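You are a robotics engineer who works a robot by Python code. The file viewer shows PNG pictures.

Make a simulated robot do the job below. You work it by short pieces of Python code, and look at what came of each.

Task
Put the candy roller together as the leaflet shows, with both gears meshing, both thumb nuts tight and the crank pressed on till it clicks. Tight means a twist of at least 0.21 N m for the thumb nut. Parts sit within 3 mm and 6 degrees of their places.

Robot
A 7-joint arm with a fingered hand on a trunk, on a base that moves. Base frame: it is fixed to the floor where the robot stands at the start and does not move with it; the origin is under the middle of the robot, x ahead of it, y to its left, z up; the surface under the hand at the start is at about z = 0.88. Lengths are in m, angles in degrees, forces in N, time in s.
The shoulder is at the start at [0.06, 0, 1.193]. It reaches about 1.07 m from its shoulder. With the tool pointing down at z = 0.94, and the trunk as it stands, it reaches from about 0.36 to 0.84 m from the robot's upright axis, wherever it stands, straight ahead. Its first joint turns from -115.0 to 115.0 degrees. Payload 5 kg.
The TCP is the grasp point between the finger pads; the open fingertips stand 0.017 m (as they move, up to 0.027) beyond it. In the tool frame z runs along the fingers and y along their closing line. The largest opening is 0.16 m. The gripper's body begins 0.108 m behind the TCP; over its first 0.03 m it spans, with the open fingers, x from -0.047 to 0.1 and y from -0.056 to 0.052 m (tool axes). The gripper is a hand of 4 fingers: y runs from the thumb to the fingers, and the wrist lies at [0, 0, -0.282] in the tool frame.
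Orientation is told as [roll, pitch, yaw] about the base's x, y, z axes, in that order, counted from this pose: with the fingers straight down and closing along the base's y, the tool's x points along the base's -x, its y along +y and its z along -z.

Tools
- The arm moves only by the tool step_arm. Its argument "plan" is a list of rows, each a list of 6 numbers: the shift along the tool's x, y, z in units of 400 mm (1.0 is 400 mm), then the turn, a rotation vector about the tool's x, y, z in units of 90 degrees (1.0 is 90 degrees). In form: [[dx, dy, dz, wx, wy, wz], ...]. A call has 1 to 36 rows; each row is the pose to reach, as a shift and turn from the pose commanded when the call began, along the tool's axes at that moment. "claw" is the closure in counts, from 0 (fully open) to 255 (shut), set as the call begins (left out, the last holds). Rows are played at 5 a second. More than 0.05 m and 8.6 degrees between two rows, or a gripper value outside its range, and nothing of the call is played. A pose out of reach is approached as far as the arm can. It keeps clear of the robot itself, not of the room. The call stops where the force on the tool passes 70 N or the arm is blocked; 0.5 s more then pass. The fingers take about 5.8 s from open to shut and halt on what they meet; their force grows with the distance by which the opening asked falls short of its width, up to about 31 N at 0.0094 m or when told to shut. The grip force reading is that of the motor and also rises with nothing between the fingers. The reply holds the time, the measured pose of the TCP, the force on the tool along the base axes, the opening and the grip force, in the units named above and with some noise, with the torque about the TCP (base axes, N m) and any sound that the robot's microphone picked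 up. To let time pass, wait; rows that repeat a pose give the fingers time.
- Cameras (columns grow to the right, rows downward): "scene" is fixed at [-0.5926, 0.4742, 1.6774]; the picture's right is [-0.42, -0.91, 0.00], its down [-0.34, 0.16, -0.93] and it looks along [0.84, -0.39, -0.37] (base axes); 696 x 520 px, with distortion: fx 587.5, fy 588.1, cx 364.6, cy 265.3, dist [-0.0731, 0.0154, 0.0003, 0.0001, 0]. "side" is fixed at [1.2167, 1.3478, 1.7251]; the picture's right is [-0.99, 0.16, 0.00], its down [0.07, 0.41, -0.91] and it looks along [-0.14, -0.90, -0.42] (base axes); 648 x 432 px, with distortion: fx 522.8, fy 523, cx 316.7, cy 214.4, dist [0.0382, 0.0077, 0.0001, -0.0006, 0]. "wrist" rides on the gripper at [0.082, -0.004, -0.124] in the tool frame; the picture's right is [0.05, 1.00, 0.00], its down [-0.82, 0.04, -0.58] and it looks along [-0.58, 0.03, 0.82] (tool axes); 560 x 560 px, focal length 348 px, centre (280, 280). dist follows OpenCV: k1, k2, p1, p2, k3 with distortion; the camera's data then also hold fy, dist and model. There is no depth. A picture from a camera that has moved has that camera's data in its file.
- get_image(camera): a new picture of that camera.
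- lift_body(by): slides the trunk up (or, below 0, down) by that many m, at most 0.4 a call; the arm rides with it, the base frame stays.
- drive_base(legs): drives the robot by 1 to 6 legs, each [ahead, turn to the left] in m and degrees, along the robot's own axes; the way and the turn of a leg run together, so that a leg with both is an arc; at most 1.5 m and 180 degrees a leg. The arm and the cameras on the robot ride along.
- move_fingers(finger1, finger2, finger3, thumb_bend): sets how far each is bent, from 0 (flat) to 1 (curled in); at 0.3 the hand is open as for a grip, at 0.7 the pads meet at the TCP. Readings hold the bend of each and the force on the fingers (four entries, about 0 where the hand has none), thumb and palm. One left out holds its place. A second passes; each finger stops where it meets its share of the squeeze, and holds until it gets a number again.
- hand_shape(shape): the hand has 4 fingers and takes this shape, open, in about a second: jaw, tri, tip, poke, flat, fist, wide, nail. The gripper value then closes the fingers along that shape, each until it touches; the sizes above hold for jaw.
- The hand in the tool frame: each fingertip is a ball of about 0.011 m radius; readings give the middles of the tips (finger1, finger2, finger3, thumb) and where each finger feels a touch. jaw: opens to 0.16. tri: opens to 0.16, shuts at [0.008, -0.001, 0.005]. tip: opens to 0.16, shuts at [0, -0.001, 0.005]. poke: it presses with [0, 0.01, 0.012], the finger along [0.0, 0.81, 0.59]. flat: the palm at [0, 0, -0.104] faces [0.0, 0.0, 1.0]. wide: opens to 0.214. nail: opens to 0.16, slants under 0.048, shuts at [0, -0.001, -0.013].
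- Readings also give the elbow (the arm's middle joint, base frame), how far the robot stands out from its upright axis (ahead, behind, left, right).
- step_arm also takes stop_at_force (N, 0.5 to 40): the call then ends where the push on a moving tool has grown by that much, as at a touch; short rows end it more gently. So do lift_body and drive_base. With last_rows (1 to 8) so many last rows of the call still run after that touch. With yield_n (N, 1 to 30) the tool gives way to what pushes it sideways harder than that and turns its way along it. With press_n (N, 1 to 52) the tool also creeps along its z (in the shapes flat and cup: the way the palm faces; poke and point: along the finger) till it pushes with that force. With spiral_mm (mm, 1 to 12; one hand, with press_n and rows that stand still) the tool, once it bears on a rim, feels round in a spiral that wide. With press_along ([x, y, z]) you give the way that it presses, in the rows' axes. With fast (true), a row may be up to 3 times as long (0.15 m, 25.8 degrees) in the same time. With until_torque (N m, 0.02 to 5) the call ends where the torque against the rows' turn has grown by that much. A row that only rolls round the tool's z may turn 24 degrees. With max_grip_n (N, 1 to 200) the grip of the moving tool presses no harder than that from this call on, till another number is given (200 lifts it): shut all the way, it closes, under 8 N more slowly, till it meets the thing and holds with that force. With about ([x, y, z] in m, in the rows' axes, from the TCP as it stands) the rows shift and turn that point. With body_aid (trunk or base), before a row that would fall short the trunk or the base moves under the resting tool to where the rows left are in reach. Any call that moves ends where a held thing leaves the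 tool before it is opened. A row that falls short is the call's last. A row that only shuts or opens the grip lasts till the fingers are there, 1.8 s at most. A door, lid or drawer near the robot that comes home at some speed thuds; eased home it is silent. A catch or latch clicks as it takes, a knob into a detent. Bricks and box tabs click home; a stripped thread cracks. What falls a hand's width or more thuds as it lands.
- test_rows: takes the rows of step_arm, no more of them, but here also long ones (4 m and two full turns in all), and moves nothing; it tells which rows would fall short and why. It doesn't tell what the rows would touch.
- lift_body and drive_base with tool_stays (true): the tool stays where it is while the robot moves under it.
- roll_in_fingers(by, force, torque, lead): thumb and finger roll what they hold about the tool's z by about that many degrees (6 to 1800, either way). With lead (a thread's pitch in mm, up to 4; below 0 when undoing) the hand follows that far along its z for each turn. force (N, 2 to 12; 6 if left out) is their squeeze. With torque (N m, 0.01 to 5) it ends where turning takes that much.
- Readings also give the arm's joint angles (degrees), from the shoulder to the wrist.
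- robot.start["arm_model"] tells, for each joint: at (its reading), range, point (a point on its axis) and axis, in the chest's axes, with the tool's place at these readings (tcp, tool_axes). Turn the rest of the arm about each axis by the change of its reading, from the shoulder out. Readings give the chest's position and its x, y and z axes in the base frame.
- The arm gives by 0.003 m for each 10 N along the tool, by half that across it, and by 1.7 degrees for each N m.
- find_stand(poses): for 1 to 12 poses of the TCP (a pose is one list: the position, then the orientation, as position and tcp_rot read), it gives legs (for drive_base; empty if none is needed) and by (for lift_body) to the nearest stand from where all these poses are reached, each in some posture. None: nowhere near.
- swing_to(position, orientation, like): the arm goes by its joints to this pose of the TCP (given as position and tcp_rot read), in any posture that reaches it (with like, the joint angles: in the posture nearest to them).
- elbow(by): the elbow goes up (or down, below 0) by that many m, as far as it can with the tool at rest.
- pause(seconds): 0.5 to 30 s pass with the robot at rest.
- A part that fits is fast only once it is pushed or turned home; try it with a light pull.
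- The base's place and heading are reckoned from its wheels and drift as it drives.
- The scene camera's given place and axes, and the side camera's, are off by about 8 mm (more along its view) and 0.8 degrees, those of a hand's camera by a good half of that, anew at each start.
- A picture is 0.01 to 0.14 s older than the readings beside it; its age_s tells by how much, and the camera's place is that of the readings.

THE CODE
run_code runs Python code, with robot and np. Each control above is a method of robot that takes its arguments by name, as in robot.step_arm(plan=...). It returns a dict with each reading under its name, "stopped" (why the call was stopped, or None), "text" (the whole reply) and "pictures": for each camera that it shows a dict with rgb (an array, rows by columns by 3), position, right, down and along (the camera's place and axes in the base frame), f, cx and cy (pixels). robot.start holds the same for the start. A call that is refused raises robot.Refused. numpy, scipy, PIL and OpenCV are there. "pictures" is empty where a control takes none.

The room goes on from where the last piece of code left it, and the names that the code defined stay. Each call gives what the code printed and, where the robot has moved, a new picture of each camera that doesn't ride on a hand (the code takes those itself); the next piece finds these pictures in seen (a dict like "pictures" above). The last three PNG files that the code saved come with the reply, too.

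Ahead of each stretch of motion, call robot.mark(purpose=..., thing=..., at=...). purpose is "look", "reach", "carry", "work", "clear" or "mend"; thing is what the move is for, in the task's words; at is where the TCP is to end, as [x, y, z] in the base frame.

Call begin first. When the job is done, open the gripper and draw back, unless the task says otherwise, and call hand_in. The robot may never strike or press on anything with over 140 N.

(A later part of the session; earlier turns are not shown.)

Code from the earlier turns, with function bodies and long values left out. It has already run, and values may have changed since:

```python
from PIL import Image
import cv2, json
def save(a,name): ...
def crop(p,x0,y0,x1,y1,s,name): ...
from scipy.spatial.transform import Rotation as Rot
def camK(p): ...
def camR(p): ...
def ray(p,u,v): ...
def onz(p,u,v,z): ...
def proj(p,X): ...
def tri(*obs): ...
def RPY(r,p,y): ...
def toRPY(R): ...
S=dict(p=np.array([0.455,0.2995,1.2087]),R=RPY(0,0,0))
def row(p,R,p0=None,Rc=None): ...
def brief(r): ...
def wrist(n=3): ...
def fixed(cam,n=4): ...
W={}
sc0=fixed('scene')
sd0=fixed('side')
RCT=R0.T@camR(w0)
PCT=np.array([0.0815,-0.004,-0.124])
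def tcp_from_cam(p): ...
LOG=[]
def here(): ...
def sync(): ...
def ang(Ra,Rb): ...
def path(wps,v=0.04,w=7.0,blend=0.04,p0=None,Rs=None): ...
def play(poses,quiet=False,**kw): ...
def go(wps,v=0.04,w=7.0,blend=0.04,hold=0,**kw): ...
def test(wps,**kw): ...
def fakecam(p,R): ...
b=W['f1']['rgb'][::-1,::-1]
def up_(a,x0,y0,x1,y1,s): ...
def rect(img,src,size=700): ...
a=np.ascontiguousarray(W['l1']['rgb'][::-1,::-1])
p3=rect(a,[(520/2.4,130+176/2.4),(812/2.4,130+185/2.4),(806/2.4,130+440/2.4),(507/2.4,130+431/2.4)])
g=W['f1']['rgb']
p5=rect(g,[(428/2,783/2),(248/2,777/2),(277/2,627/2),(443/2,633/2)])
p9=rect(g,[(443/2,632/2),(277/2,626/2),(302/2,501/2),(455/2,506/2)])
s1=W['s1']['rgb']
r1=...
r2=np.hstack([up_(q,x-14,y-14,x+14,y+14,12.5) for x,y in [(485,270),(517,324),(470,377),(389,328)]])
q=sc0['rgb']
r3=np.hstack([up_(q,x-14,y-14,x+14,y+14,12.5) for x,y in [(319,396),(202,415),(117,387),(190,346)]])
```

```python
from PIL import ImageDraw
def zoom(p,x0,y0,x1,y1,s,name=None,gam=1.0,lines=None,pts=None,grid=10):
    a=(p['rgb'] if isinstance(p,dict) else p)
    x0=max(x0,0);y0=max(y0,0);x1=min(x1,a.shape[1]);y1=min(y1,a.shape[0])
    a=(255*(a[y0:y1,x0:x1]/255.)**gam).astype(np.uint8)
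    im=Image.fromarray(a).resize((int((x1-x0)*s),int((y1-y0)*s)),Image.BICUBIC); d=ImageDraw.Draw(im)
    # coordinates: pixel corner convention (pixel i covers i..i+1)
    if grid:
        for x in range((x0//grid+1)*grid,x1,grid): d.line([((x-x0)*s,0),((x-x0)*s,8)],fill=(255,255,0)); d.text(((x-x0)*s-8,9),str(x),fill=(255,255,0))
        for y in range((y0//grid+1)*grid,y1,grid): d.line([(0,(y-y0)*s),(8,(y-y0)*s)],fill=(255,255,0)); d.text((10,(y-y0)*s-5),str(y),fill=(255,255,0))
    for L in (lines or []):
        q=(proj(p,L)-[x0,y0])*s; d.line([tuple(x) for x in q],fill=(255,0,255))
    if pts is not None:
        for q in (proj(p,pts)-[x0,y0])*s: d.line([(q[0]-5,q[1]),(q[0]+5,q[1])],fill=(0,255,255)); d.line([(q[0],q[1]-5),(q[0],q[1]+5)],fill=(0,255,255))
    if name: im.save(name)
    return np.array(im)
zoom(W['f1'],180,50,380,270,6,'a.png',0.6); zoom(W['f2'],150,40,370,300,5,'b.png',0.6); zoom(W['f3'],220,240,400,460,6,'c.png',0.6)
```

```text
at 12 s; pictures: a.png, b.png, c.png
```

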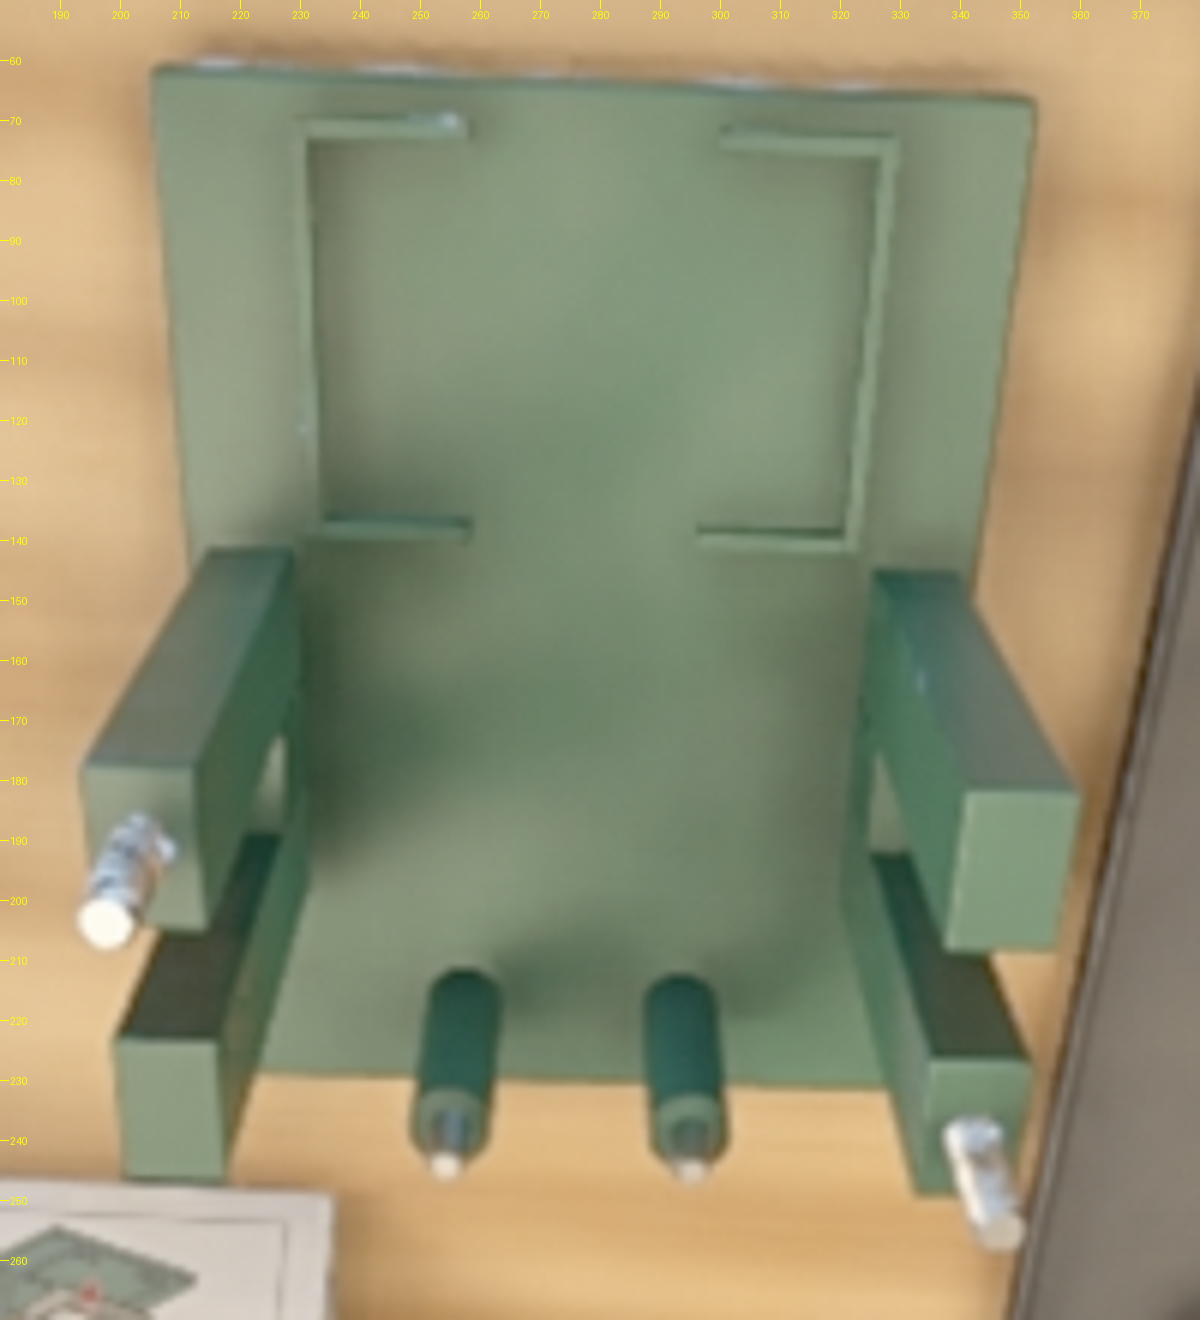

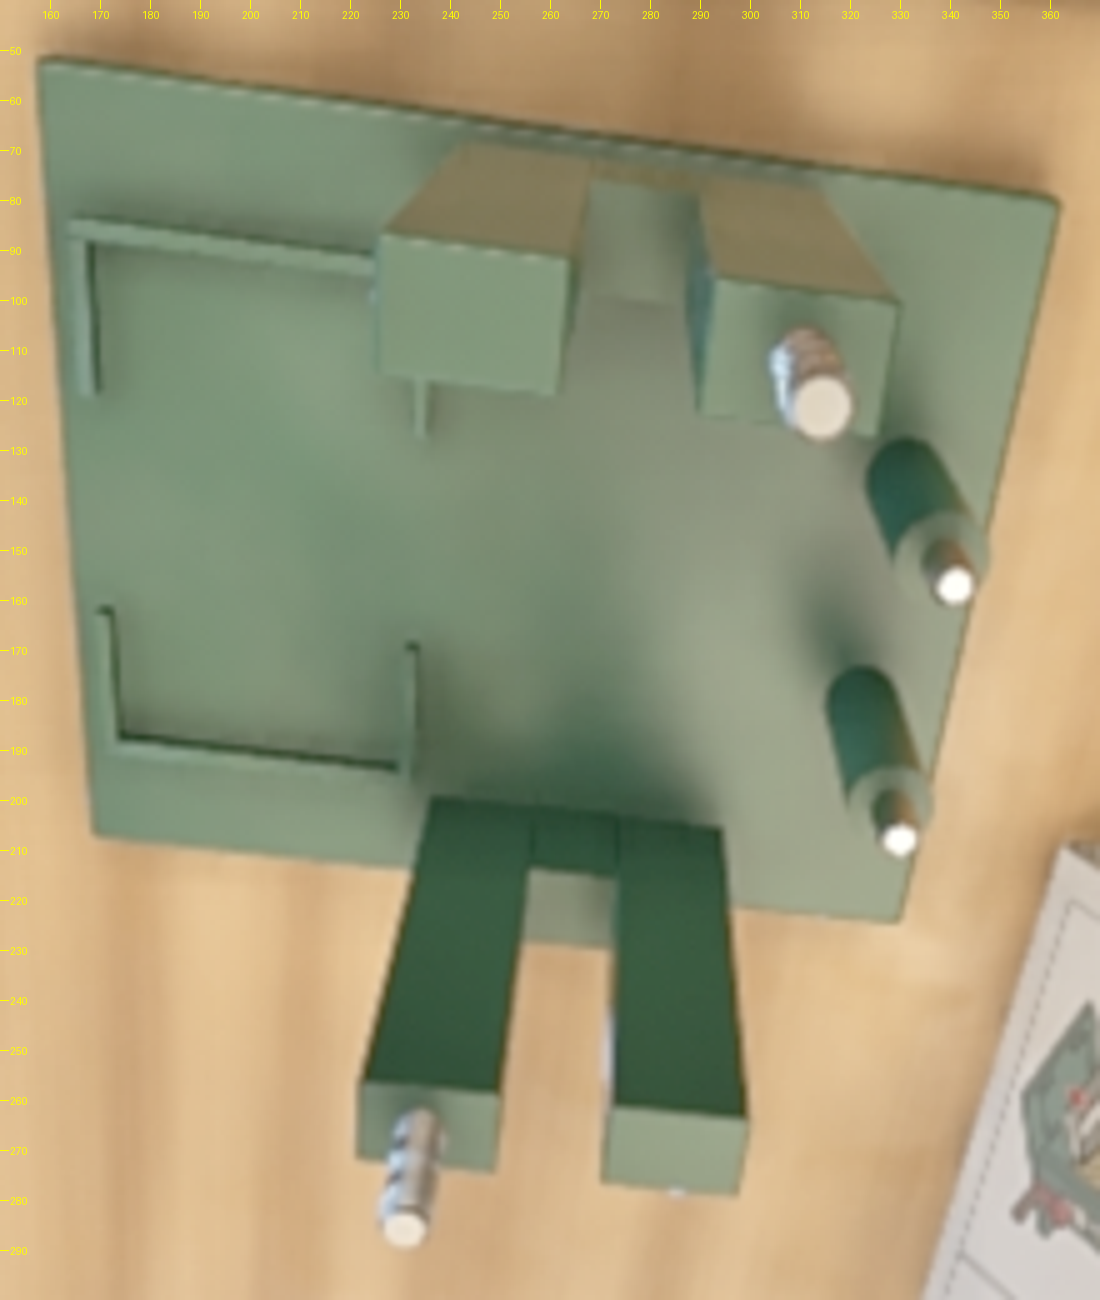

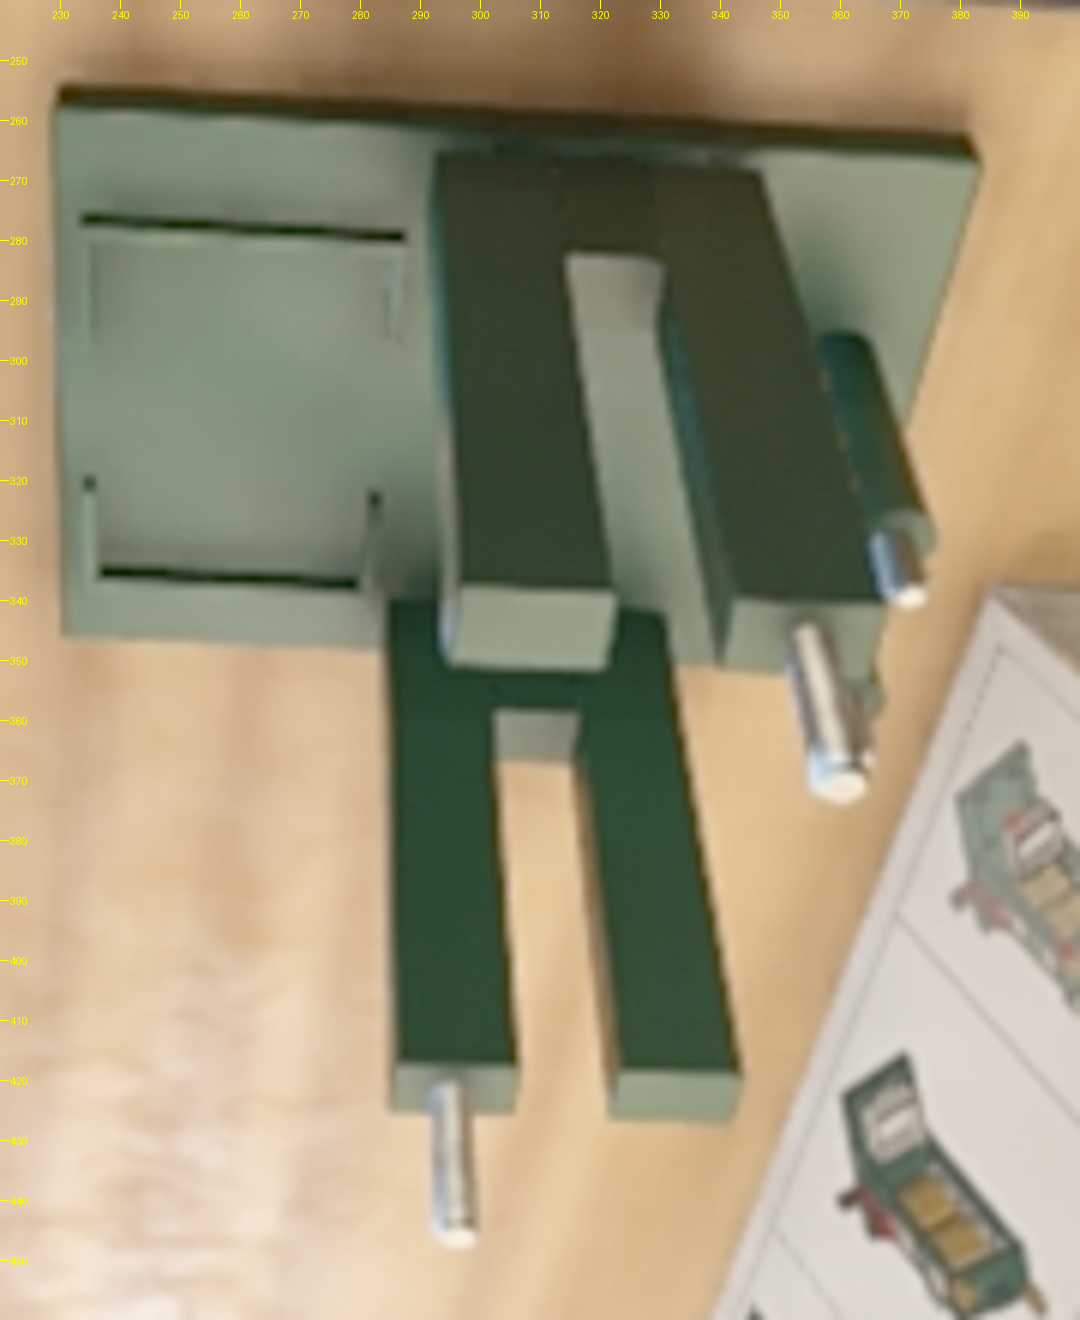

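```python
from scipy.optimize import least_squares
FO={}
def addF(k,o,s,txt):
    for it in txt.strip().split(';'):
        e,uv=it.split(':'); u,v=eval(uv); FO.setdefault(k,[]).append((compile(e.strip(),'','eval'),e.strip(),o[0]+u/s,o[1]+v/s))
addF('f1',(180,50),6,"""a0,-Bb,zb:151,66;a0,Bb,zb:1037,101;-A,-Bo,zt:80,764;-A,-Bi,zt:194,767;-s,-Bi,zt:205,930;s,-Bo,zt:113,1038;s,-Bi,zt:217,1041;A,-Bo,zt:123,1176;A,-Bi,zt:224,1178;
-A,Bi,zt:966,791;-A,Bo,zt:1080,793;-s,Bi,zt:946,950;-s,Bo,zt:1055,953;s,Bi,zt:930,1058;s,Bo,zt:1033,1061;A,Bi,zt:915,1193;-A,-Bo,zb:208,548;-A,-Bi,zb:294,549;-A,Bi,zb:874,569;-A,Bo,zb:958,571;
-sa,-sb,zst:105,923;sa,sb,zst:1000,1229;pa,pc-pb,zp:446,1164;pa,pc+pb,zp:692,1169;s,Bi,zs:871,852;s,-Bi,zs:280,834""")
addF('f2',(150,40),5,"""a0,Bb,zb:38,57;a1,Bb,zb:1061,201;a0,-Bb,zb:92,835;a1,-Bb,zb:899,923;-A,Bo,zt:381,233;-s,Bo,zt:569,259;-s,Bi,zt:556,397;-A,Bi,zt:380,373;s,Bo,zt:714,277;A,Bo,zt:901,303;s,Bi,zt:699,414;A,Bi,zt:877,437;
-A,-Bi,zt:359,1081;-s,-Bi,zt:500,1094;-s,-Bo,zt:495,1171;-A,-Bo,zt:357,1159;s,-Bi,zt:609,1105;A,-Bi,zt:749,1119;s,-Bo,zt:601,1183;A,-Bo,zt:738,1195;-A,-Bi,zb:431,796;A,-Bi,zb:723,828;-s,-Bi,zs:530,867;s,-Bi,zs:617,876;-s,-Bo,zs:524,939;
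sa,sb,zst:823,407;-sa,-sb,zst:404,1229;pa,pc+pb,zp:955,585;pa,pc-pb,zp:899,840""")
addF('f3',(220,240),6,"""a0,Bb,zb:53,106;a1,Bb,zb:982,160;a0,-Bb,zb:62,635;a0,Bb,z0:60,86;a1,Bb,z0:970,137;-A,Bo,zt:460,585;-s,Bo,zt:616,591;-s,Bi,zt:607,671;-A,Bi,zt:455,665;s,Bo,zt:733,597;A,Bo,zt:886,604;s,Bi,zt:720,672;
-A,-Bi,zt:394,1062;-s,-Bi,zt:518,1065;-s,-Bo,zt:514,1113;-A,-Bo,zt:392,1110;s,-Bi,zt:615,1069;A,-Bi,zt:742,1073;s,-Bo,zt:610,1118;A,-Bo,zt:733,1122;-A,Bo,zb:436,152;A,Bo,zb:760,171;-A,-Bi,zb:388,601;A,-Bi,zb:665,613;
-s,Bo,zs:565,253;s,Bo,zs:665,259;-s,-Bi,zs:494,708;s,-Bi,zs:581,712;sa,sb,zst:843,787;-sa,-sb,zst:457,1237;pa,pc+pb,zp:909,596""")
def darkc(p,u,v,r=5):
    g=p['rgb'].astype(float).sum(2)
    for it in range(3):
        x0,y0=int(u)-r-1,int(v)-r-1; yy,xx=np.mgrid[y0:y0+2*r+3,x0:x0+2*r+3]; q=g[yy,xx]; d=np.hypot(xx+.5-u,yy+.5-v)
        bg=np.median(q[(d>r-1)&(d<=r+0.3)]); mn=q[d<r].min(); wt=np.clip((bg-q)/(bg-mn)-0.3,0,0.4)*(d<=r)
        u=(wt*(xx+.5)).sum()/wt.sum(); v=(wt*(yy+.5)).sum()/wt.sum()
    return u,v
PO={}
def addP(k,s,dark=0,o=(0,0),**pts):
    for n,(u,v) in pts.items():
        u=o[0]+u/s;v=o[1]+v/s
        if dark: u,v=darkc(W[k],u,v,dark)
        PO.setdefault(n,{})[k]=(u,v)
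addP('s0',2,5,ch1=(366,469),ch2=(427,472),n1=(433,607),n2=(500,663),bh1=(552,523),bh2=(725,505),ck=(503,449))
addP('s1',2,6,ch1=(351,339),ch2=(419,343),n1=(427,508),n2=(500,576),bh1=(559,403),bh2=(754,379),ck=(506,309))
addP('f1',2,6,ch1=(858,378),ch2=(908,416),n1=(777,558),n2=(774,645))
addP('f3',2,8,ch1=(705,331),ch2=(771,252),n1=(944,404)); addP('f3',2,10,ck=(832,89),bh1=(1005,103))
addP('f1',2,LBL=(470,498),g1=(302,501),g2=(277,626)); addP('f2',2,LBL=(725,418),g1=(686,582),g2=(779,671),LBR=(597,845)); addP('f3',2,LBL=(772,677),g1=(739,784),LBR=(663,970))
def l1uv(x,y): return (560-x/2.4,560-(130+y/2.4))
addP('l1',1,g1=l1uv(162,975),g2=l1uv(183,694),LBR=l1uv(1143,1034))
FP0=dict(cx=0.70,cy=0.01,th=30.,s=.009,A=.032,Bi=.053,Bo=.068,zt=1.0,zb=.89,zs=.925,z0=.88,a0=-.1,a1=.07,Bb=.072,sa=.02,sb=.06,zst=1.025,pa=.058,pb=.022,pc=0,zp=.97)
def corr(p,cal,dp=None):
    """picture with corrected camera pose"""
    t,R=tcp_from_cam(p.get('raw',p))
    if dp is not None: t=t+dp[:3]; R=Rot.from_rotvec(dp[3:]).as_matrix()@R
    M=R@Rot.from_rotvec(cal[3:6]).as_matrix()@RCT
    return dict(rgb=p.get('rgb'),raw=p.get('raw',p),position=t+R@(PCT+cal[:3]),right=M[:,0],down=M[:,1],along=M[:,2],f=347.5+cal[6],cx=280.,cy=280.,tcp=t,R=R)
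def fproj(c,X):
    d=np.atleast_2d(X)-c['position']; z=d@c['along']; return np.c_[280+c['f']*(d@c['right'])/z,280+c['f']*(d@c['down'])/z]
def F2W(P,fp=None):
    fp=fp or FP; P=np.array(P,float); t=np.radians(fp['th']); M=np.array([[np.cos(t),-np.sin(t),0],[np.sin(t),np.cos(t),0],[0,0,1]])
    return P@M.T+[fp['cx'],fp['cy'],0]
def W2F(P,fp=None):
    fp=fp or FP; P=np.array(P,float); t=np.radians(fp['th']); M=np.array([[np.cos(t),-np.sin(t),0],[np.sin(t),np.cos(t),0],[0,0,1]])
    return (P-[fp['cx'],fp['cy'],0])@M
TO=[]
def BA(sp=0.0005,sr=0.08,sf=0.3,verbose=True):
    ks=sorted(set(FO)|{k for n in PO for k in PO[n]}); ns=[n for n in PO if len(PO[n])>1]; fk=list(FP0)
    X0=[tri(*[(W[k],*uv) for k,uv in PO[n].items()])[0] for n in ns]
    x0=np.r_[np.zeros(7),[FP0[k] for k in fk],np.zeros(6*len(ks)),np.ravel(X0)]
    def un(x):
        i=7+len(fk); return x[:7],dict(zip(fk,x[7:i])),dict(zip(ks,x[i:i+6*len(ks)].reshape(-1,6))),dict(zip(ns,x[i+6*len(ks):].reshape(-1,3)))
    def res(x,lab=False):
        cal,fp,dp,X=un(x); out=[];L=[]
        cs={k:corr(W[k],cal,dp[k]) for k in ks}
        for k in FO:
            P=F2W([eval(o[0],{},fp) for o in FO[k]],fp); e=fproj(cs[k],P)-[o[2:] for o in FO[k]]; out.append(e.ravel()/0.35); L+=[(k,o[1],q) for o,q in zip(FO[k],e)]
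        for n in ns:
            for k,uv in PO[n].items(): e=fproj(cs[k],X[n])[0]-uv; out.append(e/0.35); L.append((k,n,e))
        c=cs[ks[0]]
        for P,uv,sg in TO: e=fproj(c,c['tcp']+c['R']@np.array(P))[0]-uv; out.append(e/sg); L.append(('tool',str(P),e))
        for k in ks: out.append(dp[k]/np.r_[[sp*(6 if k=='s0' else 1)]*3,[np.radians(sr)*(3 if k=='s0' else 1)]*3])
        out.append(cal/np.r_[[.005]*3,[np.radians(.5)]*3,sf])
        return L if lab else np.concatenate(out)
    so=least_squares(res,x0,x_scale='jac',loss='soft_l1',f_scale=2)
    cal,fp,dp,X=un(so.x); sd_=np.sqrt(np.diag(np.linalg.pinv(so.jac.T@so.jac)))
    if verbose:
        print('cost',so.cost,'cal mm',cal[:3]*1e3,'deg',np.degrees(cal[3:6]),'df',cal[6],'sd',sd_[:3]*1e3,np.degrees(sd_[3:6]))
        print({k:round(v,4) for k,v in fp.items()}); print('sd cx cy th',sd_[7:10])
        for k in ks: print(k,(dp[k][:3]*1e3).round(2),np.degrees(dp[k][3:]).round(2))
        L=res(so.x,True); print('rms',np.sqrt(np.mean([l[2]**2 for l in L])),[(a,b,c.round(1)) for a,b,c in L if np.abs(c).max()>0.9])
        print({n:X[n].round(4).tolist() for n in X})
    return cal,{k:float(v) for k,v in fp.items()},dp,X
CAL,FP,DP,XP=BA()
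_=BA(sp=0.0001,sr=0.01); _=BA(sf=10)
for r,hp,hR,cp,cR in LOG: print((hp-cp)*1e3,(np.array(r['position'])-cp)*1e3,toRPY(hR)-toRPY(cR),r['tcp_rot'])
```

```text
cost 95.70436959169575 cal mm [-1.7505 -2.165   0.9072] deg [ 0.0722 -0.5016 -0.5089] df -0.05421741252395006 sd [0.6831 0.5928 2.2064] [0.0651 0.0775 0.1273]
{'cx': np.float64(0.7052), 'cy': np.float64(0.0038), 'th': np.float64(31.7754), 's': np.float64(0.0088), 'A': np.float64(0.0315), 'Bi': np.float64(0.0523), 'Bo': np.float64(0.0676), 'zt': np.float64(1.0075), 'zb': np.float64(0.892), 'zs': np.float64(0.9237), 'z0': np.float64(0.8823), 'a0': np.float64(-0.1042), 'a1': np.float64(0.0735), 'Bb': np.float64(0.0712), 'sa': np.float64(0.021), 'sb': np.float64(0.0601), 'zst': np.float64(1.0352), 'pa': np.float64(0.0557), 'pb': np.float64(0.0221), 'pc': np.float64(-0.0001), 'zp': np.float64(0.9592)}
sd cx cy th [0.0005 0.0005 0.1301]
f1 [ 0.01 -0.1  -0.18] [-0.06  0.07 -0.03]
f2 [ 0.16 -0.42 -0.09] [-0.11 -0.08 -0.  ]
f3 [-0.19  0.37  0.29] [ 0.06  0.03 -0.1 ]
l1 [-0.04  0.18 -0.13] [-0.04 -0.04  0.19]
s0 [-1.41  0.67 -0.08] [ 0.03 -0.01 -0.03]
s1 [ 0.1  -0.06  0.12] [-0.01 -0.02  0.  ]
rms 0.32891068469410206 [('f3', 'a0,Bb,zb', array([-0.1,  1. ])), ('f3', '-s,Bi,zt', array([-0.9, -1. ])), ('f3', '-A,Bi,zt', array([-0.6, -1.2])), ('f3', 'LBR', array([-0.4, -1.9]))]
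{'ch1': [0.6238, 0.1675, 0.8855], 'ch2': [0.6238, 0.2115, 0.8855], 'n1': [0.7421, 0.212, 0.8967], 'n2': [0.8016, 0.2665, 0.8967], 'bh1': [0.6528, 0.3037, 0.9001], 'bh2': [0.6285, 0.4277, 0.9017], 'ck': [0.5944, 0.2673, 0.901], 'LBL': [0.8258, 0.0164, 0.8807], 'g1': [0.8844, -0.0764, 0.8888], 'g2': [0.9211, -0.0544, 0.9641], 'LBR': [1.0371, -0.3457, 0.8855]}
cost 118.43561868102273 cal mm [-2.2505 -1.8582  0.875 ] deg [ 0.1003 -0.4468 -0.5553] df -0.018315288114299045 sd [0.2935 0.2781 0.8373] [0.0393 0.0434 0.0428]
{'cx': np.float64(0.7053), 'cy': np.float64(0.0044), 'th': np.float64(31.8541), 's': np.float64(0.0088), 'A': np.float64(0.0315), 'Bi': np.float64(0.0522), 'Bo': np.float64(0.0674), 'zt': np.float64(1.0079), 'zb': np.float64(0.8925), 'zs': np.float64(0.9242), 'z0': np.float64(0.8834), 'a0': np.float64(-0.1041), 'a1': np.float64(0.0733), 'Bb': np.float64(0.0711), 'sa': np.float64(0.021), 'sb': np.float64(0.0599), 'zst': np.float64(1.0355), 'pa': np.float64(0.0556), 'pb': np.float64(0.022), 'pc': np.float64(-0.0), 'zp': np.float64(0.9597)}
sd cx cy th [0.0001 0.0001 0.0541]
f1 [-0.02  0.03 -0.06] [-0.  0.  0.]
f2 [ 0.12 -0.09  0.05] [-0.01 -0.01  0.  ]
f3 [-0.1   0.13 -0.01] [ 0.01  0.   -0.  ]
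l1 [-0.01  0.01 -0.  ] [-0. -0.  0.]
s0 [-1.09  0.29 -0.23] [0.   0.01 0.  ]
s1 [ 0.04 -0.09  0.03] [-0.01 -0.   -0.  ]
rms 0.389037114712455 [('f3', '-s,Bi,zt', array([-0.9, -1.1])), ('f3', '-A,Bi,zt', array([-0.7, -1.2])), ('f3', '-A,-Bi,zb', array([-0.3, -1. ])), ('f3', 'LBR', array([-0.8, -3. ]))]
{'ch1': [0.6238, 0.1676, 0.8862], 'ch2': [0.6237, 0.2114, 0.8862], 'n1': [0.7416, 0.2122, 0.8973], 'n2': [0.801, 0.2668, 0.8972], 'bh1': [0.6533, 0.3037, 0.8988], 'bh2': [0.6278, 0.4274, 0.9026], 'ck': [0.5949, 0.2672, 0.8996], 'LBL': [0.8255, 0.0173, 0.8813], 'g1': [0.8848, -0.0756, 0.8885], 'g2': [0.9218, -0.0535, 0.9636], 'LBR': [1.0392, -0.3464, 0.8823]}
cost 95.52038857121204 cal mm [-1.9836 -2.1929  1.54  ] deg [ 0.071  -0.5072 -0.52  ] df -0.6134295154508804 sd [0.7787 0.5931 2.4377] [0.0655 0.0785 0.1284]
{'cx': np.float64(0.7051), 'cy': np.float64(0.0038), 'th': np.float64(31.7836), 's': np.float64(0.0088), 'A': np.float64(0.0315), 'Bi': np.float64(0.0523), 'Bo': np.float64(0.0676), 'zt': np.float64(1.0073), 'zb': np.float64(0.8917), 'zs': np.float64(0.9234), 'z0': np.float64(0.8821), 'a0': np.float64(-0.1042), 'a1': np.float64(0.0736), 'Bb': np.float64(0.0712), 'sa': np.float64(0.021), 'sb': np.float64(0.06), 'zst': np.float64(1.0349), 'pa': np.float64(0.0557), 'pb': np.float64(0.0221), 'pc': np.float64(-0.0001), 'zp': np.float64(0.959)}
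sd cx cy th [0.0005 0.0005 0.1305]
f1 [-0.01 -0.09 -0.2 ] [-0.06  0.06 -0.03]
f2 [ 0.13 -0.37 -0.04] [-0.12 -0.08 -0.  ]
f3 [-0.17  0.31  0.27] [ 0.07  0.04 -0.1 ]
l1 [-0.02  0.17 -0.12] [-0.04 -0.05  0.2 ]
s0 [-1.42  0.68 -0.19] [ 0.02 -0.01 -0.02]
s1 [ 0.11 -0.05  0.11] [-0.01 -0.02  0.  ]
rms 0.3269636034537195 [('f3', 'a0,Bb,zb', array([-0.1,  1. ])), ('f3', '-s,Bi,zt', array([-0.9, -1. ])), ('f3', '-A,Bi,zt', array([-0.6, -1.2])), ('f3', 'LBR', array([-0.4, -1.8]))]
{'ch1': [0.6237, 0.1675, 0.8853], 'ch2': [0.6237, 0.2115, 0.8854], 'n1': [0.7419, 0.2121, 0.8966], 'n2': [0.8015, 0.2665, 0.8967], 'bh1': [0.6529, 0.3037, 0.8996], 'bh2': [0.6284, 0.4279, 0.9013], 'ck': [0.5944, 0.2673, 0.9005], 'LBL': [0.8258, 0.0164, 0.8804], 'g1': [0.8845, -0.0764, 0.8885], 'g2': [0.9212, -0.0544, 0.9639], 'LBR': [1.0371, -0.3455, 0.8857]}
[1.3868 0.0268 0.7115] [ 0.7 -0.1 -0.2] [0.2644 0.2174 0.129 ] [0.2, 0.2, 30.3]
[ 2.7597 -0.0385 -0.5344] [ 2.5877 -0.8774 -2.3194] [ 0.0496 -0.0099  0.1105] [0.0, -29.0, 28.2]
[1.2107 0.3362 0.7517] [ 0.6  1.5 -0.3] [ 0.1221 -0.0302  0.1191] [0.2, 0.0, -54.9]
[ 1.0149 -1.364   1.1218] [ 0.6  1.  -0.5] [ 0.2539 -0.0722  0.3312] [0.3, -0.1, -57.7]
at 12 s; pictures: none, as the robot has not moved
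```

```python
CAL,FP,DP,XP=BA(sp=0.00025,sr=0.04,verbose=False); print(CAL,FP)
def C_(k): return corr(W[k],CAL,DP.get(k))
def circ(c,r,n,N=40):
    n=np.array(n,float)/np.linalg.norm(n); u=np.cross(n,[0.1,0.2,1] if abs(n[2])<.9 else [1,0,0]);u/=np.linalg.norm(u);v=np.cross(n,u)
    t=np.linspace(0,2*np.pi,N)[:,None]; return np.array(c)+r*(np.cos(t)*u+np.sin(t)*v)
def tipcircs(c,r=None,rad=0.011):
    r=r or S['r']; T=[c['tcp']+c['R']@np.array(t) for t in r['fingertips']]
    return [circ(t,rad,t-c['position']) for t in T]
c=C_('f2')
save(np.hstack([zoom(c,0,160,140,360,5,gam=.6,lines=tipcircs(c)),zoom(c,420,160,560,360,5,gam=.6,lines=tipcircs(c))]),'a.png')
zoom(C_('s0'),150,35,330,200,7,'b.png',0.7)
save(np.vstack([zoom(C_('f3'),190,0,350,75,8,gam=.8),zoom(C_('f3'),370,0,530,85,8,gam=.7)]),'c.png')
```

```text
[-0.0019 -0.0021  0.001   0.0014 -0.0085 -0.0094 -0.0429] {'cx': 0.7052003460188732, 'cy': 0.004112286213220414, 'th': 31.830834087805943, 's': 0.008824388025405248, 'A': 0.03152761998261477, 'Bi': 0.05225023549309961, 'Bo': 0.06757723254534106, 'zt': 1.007473832142806, 'zb': 0.8920140279105171, 'zs': 0.9237163820576617, 'z0': 0.8825669577674833, 'a0': -0.10414857164537514, 'a1': 0.07348600429412173, 'Bb': 0.07115837887076736, 'sa': 0.0209946652521401, 'sb': 0.060006442521631176, 'zst': 1.0350991268591996, 'pa': 0.055680863892148574, 'pb': 0.022059584954683645, 'pc': -5.154333526324716e-05, 'zp': 0.959250839553991}
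at 12 s; pictures: a.png, b.png, c.png
```

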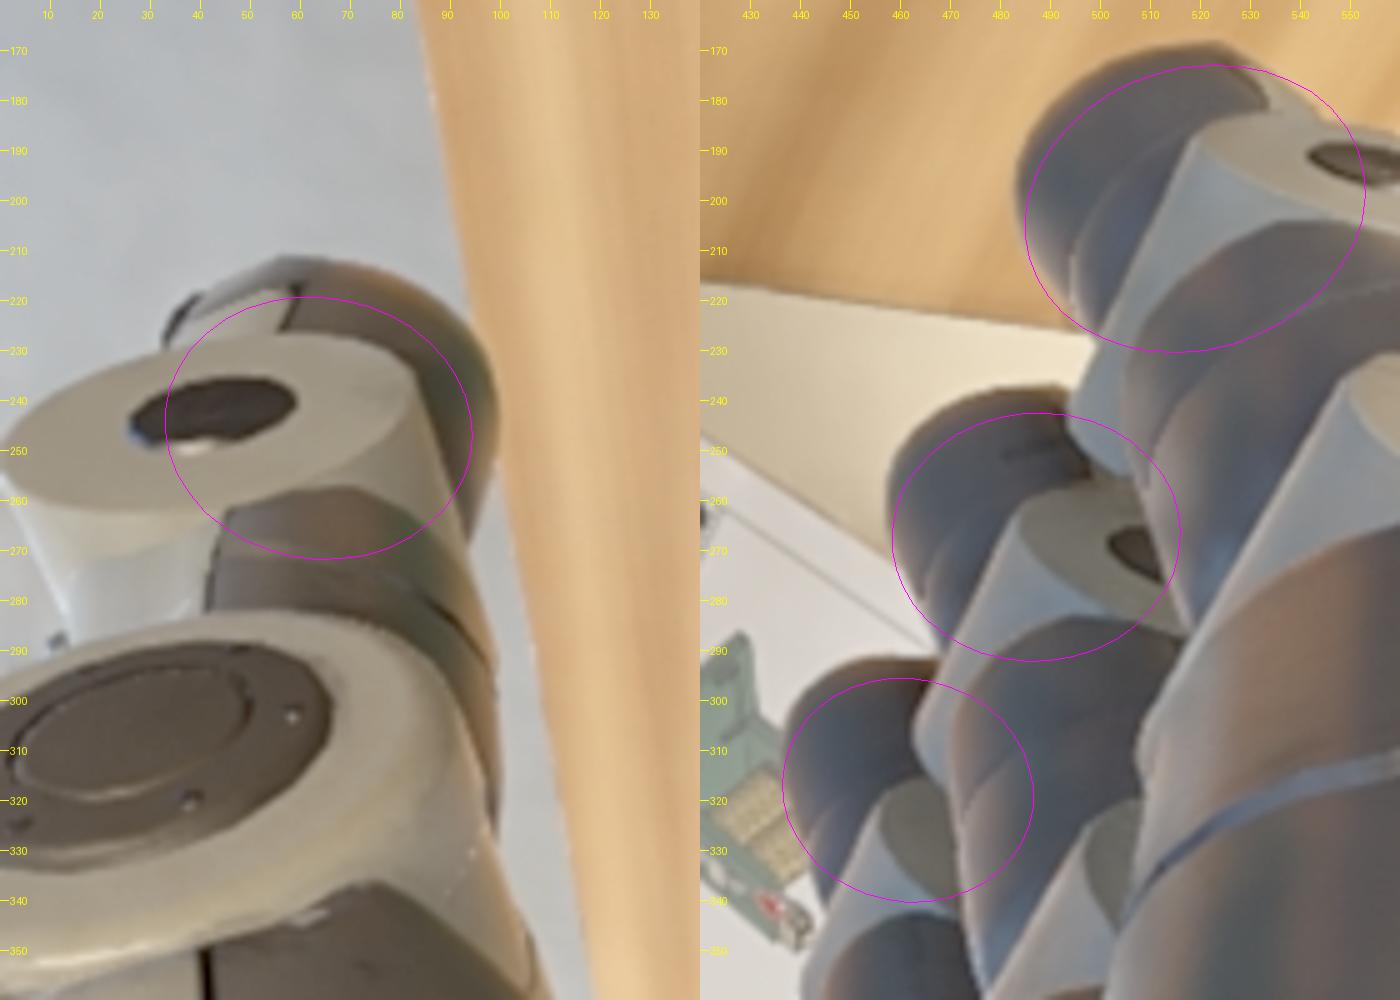

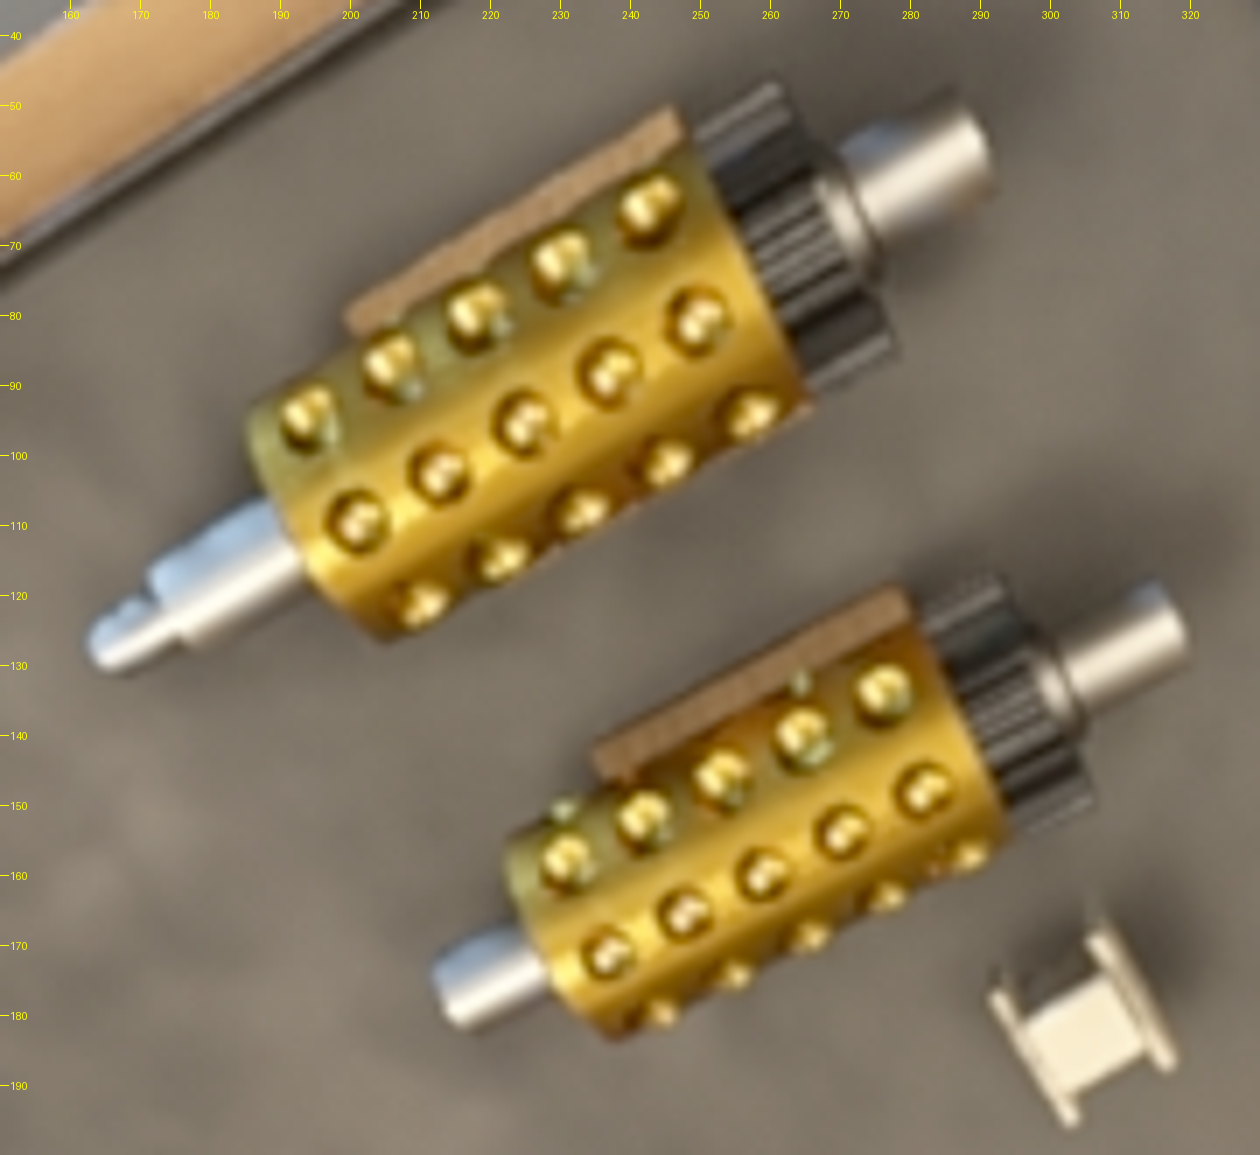

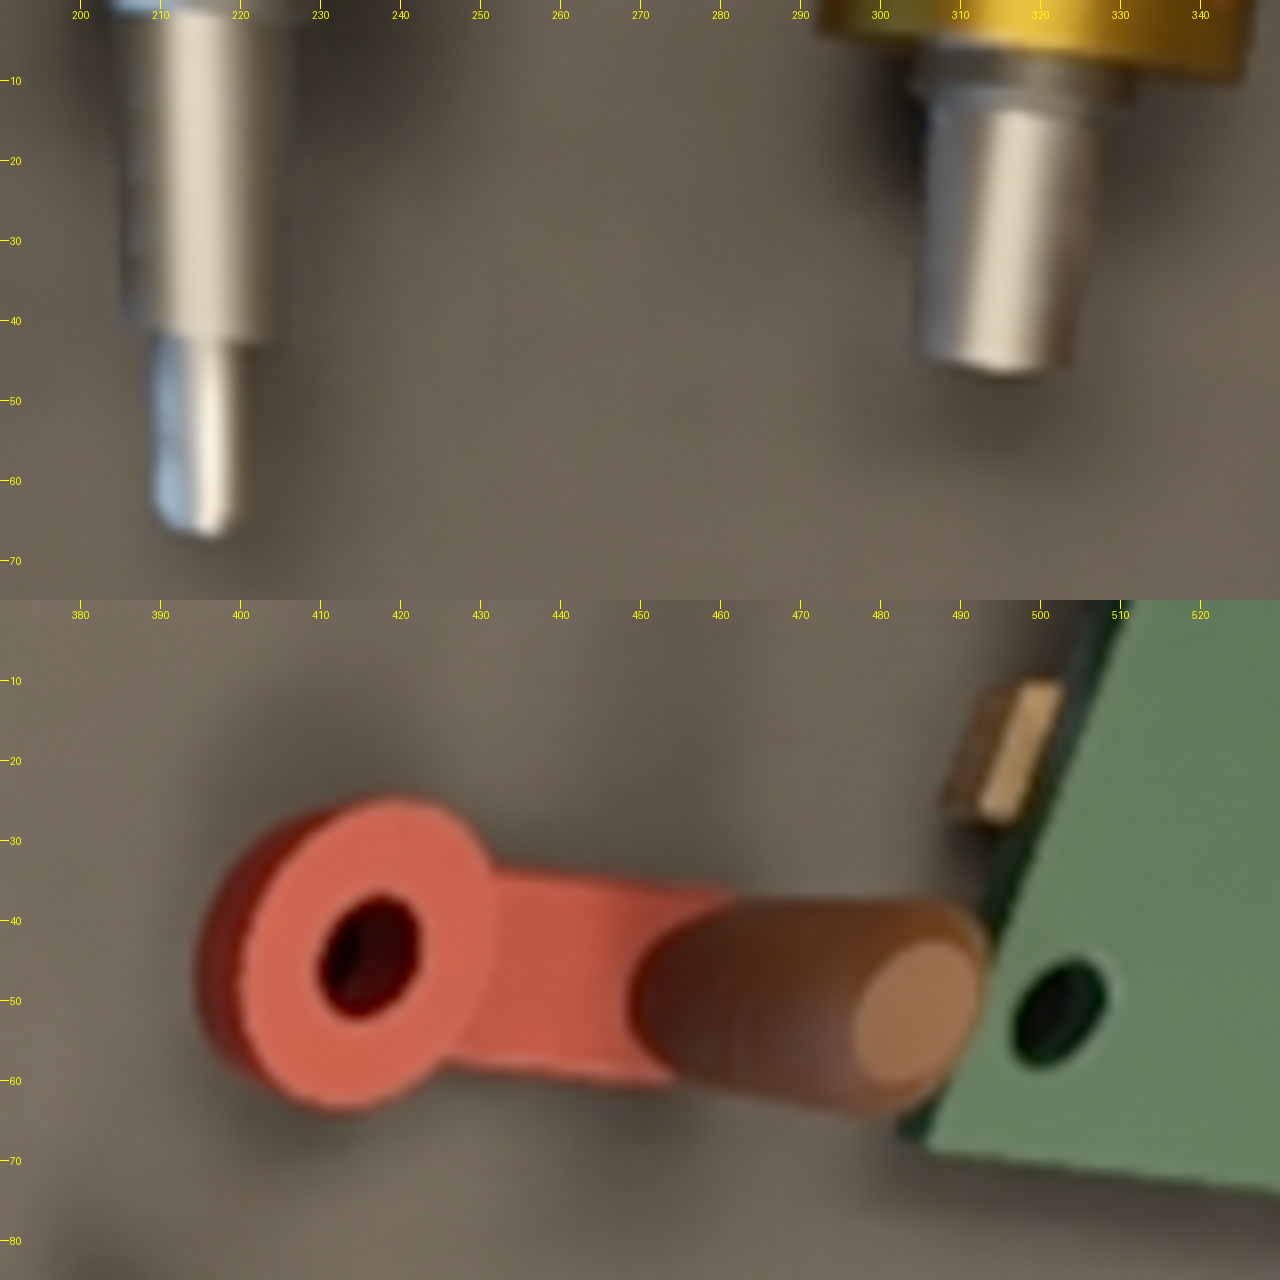

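```python
cs0,cs1,cf1,cf2,cf3=[C_(k) for k in ['s0','s1','f1','f2','f3']]
def z7(x,y): return (150+x/7,35+y/7)
print('r1 tip',tri((cs0,*z7(95,655)),(cf3,214.2,66.3),(cs1,152,27.5)))
print('r1 shoulder',tri((cs0,*z7(166,612)),(cf3,214.5,41.8)))
print('r2 tip',tri((cs0,*z7(445,999)),(cf3,314.3,45),(cs1,210.5,92.5)))
print('r2 gear end',tri((cs0,*z7(1175,617)),(cs1,330,22)))
for z in [0.905,0.91]:
    print(z,[onz(cs0,*z7(*q),z)[:2] for q in [(95,655),(166,612),(980,145),(445,999),(1175,617)]])
def roller_lines(c0,ax,cam,long=True):
    # c0: frame-centre point of the axis; ax: unit vector toward the gear end
    prof=[(-.067,-.051,.008),(-.051,-.047,.011),(-.047,.031,.021),(.031,.047,.0225),(.047,.051,.011),(.051,.069,.008)]
    prof[0]=(-.076,-.051,.008) if long else (-.069,-.051,.008)
    if long: prof.append((-.092,-.076,.0045))
    L=[]
    for a,b,r in prof:
        L+= [circ(c0+a*ax,r,ax),circ(c0+b*ax,r,ax)]
        v=cam['position']-c0; v=v-(v@ax)*ax; d=np.linalg.norm(v); v/=d; u=np.cross(ax,v)
        for sg in (1,-1):
            o=r*(v*r/d+sg*u*np.sqrt(1-(r/d)**2)); L.append(np.array([c0+a*ax+o,c0+b*ax+o]))
    return L
zoom(cs1,140,0,345,125,7,'a.png',0.7)
```

```text
r1 tip (array([0.4754, 0.1646, 0.9048]), [0.0006, 0.0005, 0.001])
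r1 shoulder (array([0.4678, 0.1781, 0.9084]), [0.0005, 0.0005])
r2 tip (array([0.5294, 0.2203, 0.9071]), [0.0011, 0.0008, 0.0008])
r2 gear end (array([0.4599, 0.3419, 0.9   ]), [0.0005, 0.0005])
0.905 [array([0.4757, 0.1642]), array([0.4683, 0.1766]), array([0.3963, 0.304 ]), array([0.53  , 0.2188]), array([0.4589, 0.3408])]
0.91 [array([0.4745, 0.1657]), array([0.4673, 0.178 ]), array([0.3961, 0.3039]), array([0.5281, 0.2197]), array([0.4579, 0.3403])]
at 12 s; pictures: a.png
```

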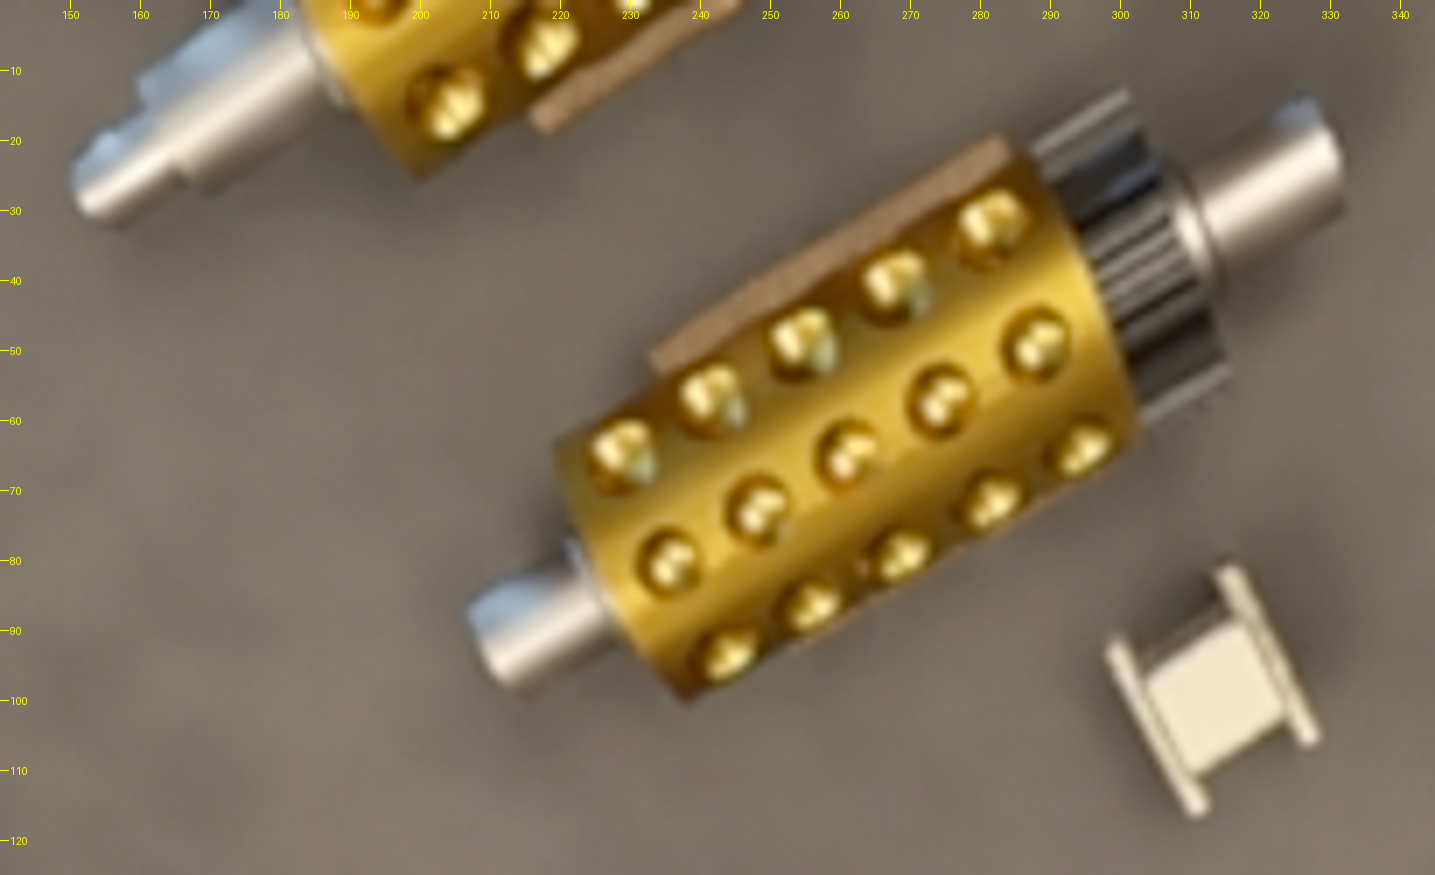

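```python
def U(deg): return np.array([np.cos(np.radians(deg)),np.sin(np.radians(deg)),0.])
def claw(wd): return int(round(255*(1-wd/0.16)))
def snap(k,n=4):
    W[k]=wrist(n); return corr(W[k],CAL)
def adj(p,R):
    """commanded pose that gives the actual pose p,R (using the present tracking offset)"""
    hp,hR=here(); return (np.array(p,float)+S['p']-hp, (S['R']@hR.T)@R)
r1c=np.array([0.4308,0.2431,0.9075]); r1a=U(119.6)
p=r1c-0.005*r1a; p[2]=0.975
r=go([(p+[0.02,-0.015,0.04],RPY(0,0,-60.4)),(p,RPY(0,0,-60.4))],v=0.02,claw=claw(0.056))
c=snap('r1a'); c=snap('r1a')
zoom(c,0,0,560,560,2.4,'a.png',0.8,lines=roller_lines(r1c,r1a,c)+tipcircs(c),grid=50); print(r['fingertips'],r['bend'])
```

```text
t 15.0 stop None | cmd [0.4333 0.2388 0.975 ] cam [0.4336 0.2384 0.9758] [ -0.17   0.03 -60.39] read [0.4337, 0.2378, 0.9754] F [0.3, 0.1, -0.2] T [0.01, -0.02, 0.01] w 0.0563 gf 0.1 [0.0, 0.1, 0.1, 0.0, 0.0, 0.0] J [-31.9, 12.1, 9.0, 134.6, -13.4, 39.1, 3.7]
   >> ["joints allow a turn about the tool's z of: [230.0, -210.0]"]
[[0.0298, 0.0382, 0.0071], [0.0002, 0.0376, 0.0058], [-0.0289, 0.0383, 0.0066], [0.0, -0.0411, 0.0039]] [0.56, 0.56, 0.56, 0.56]
at 15 s; pictures: scene, side, a.png
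```

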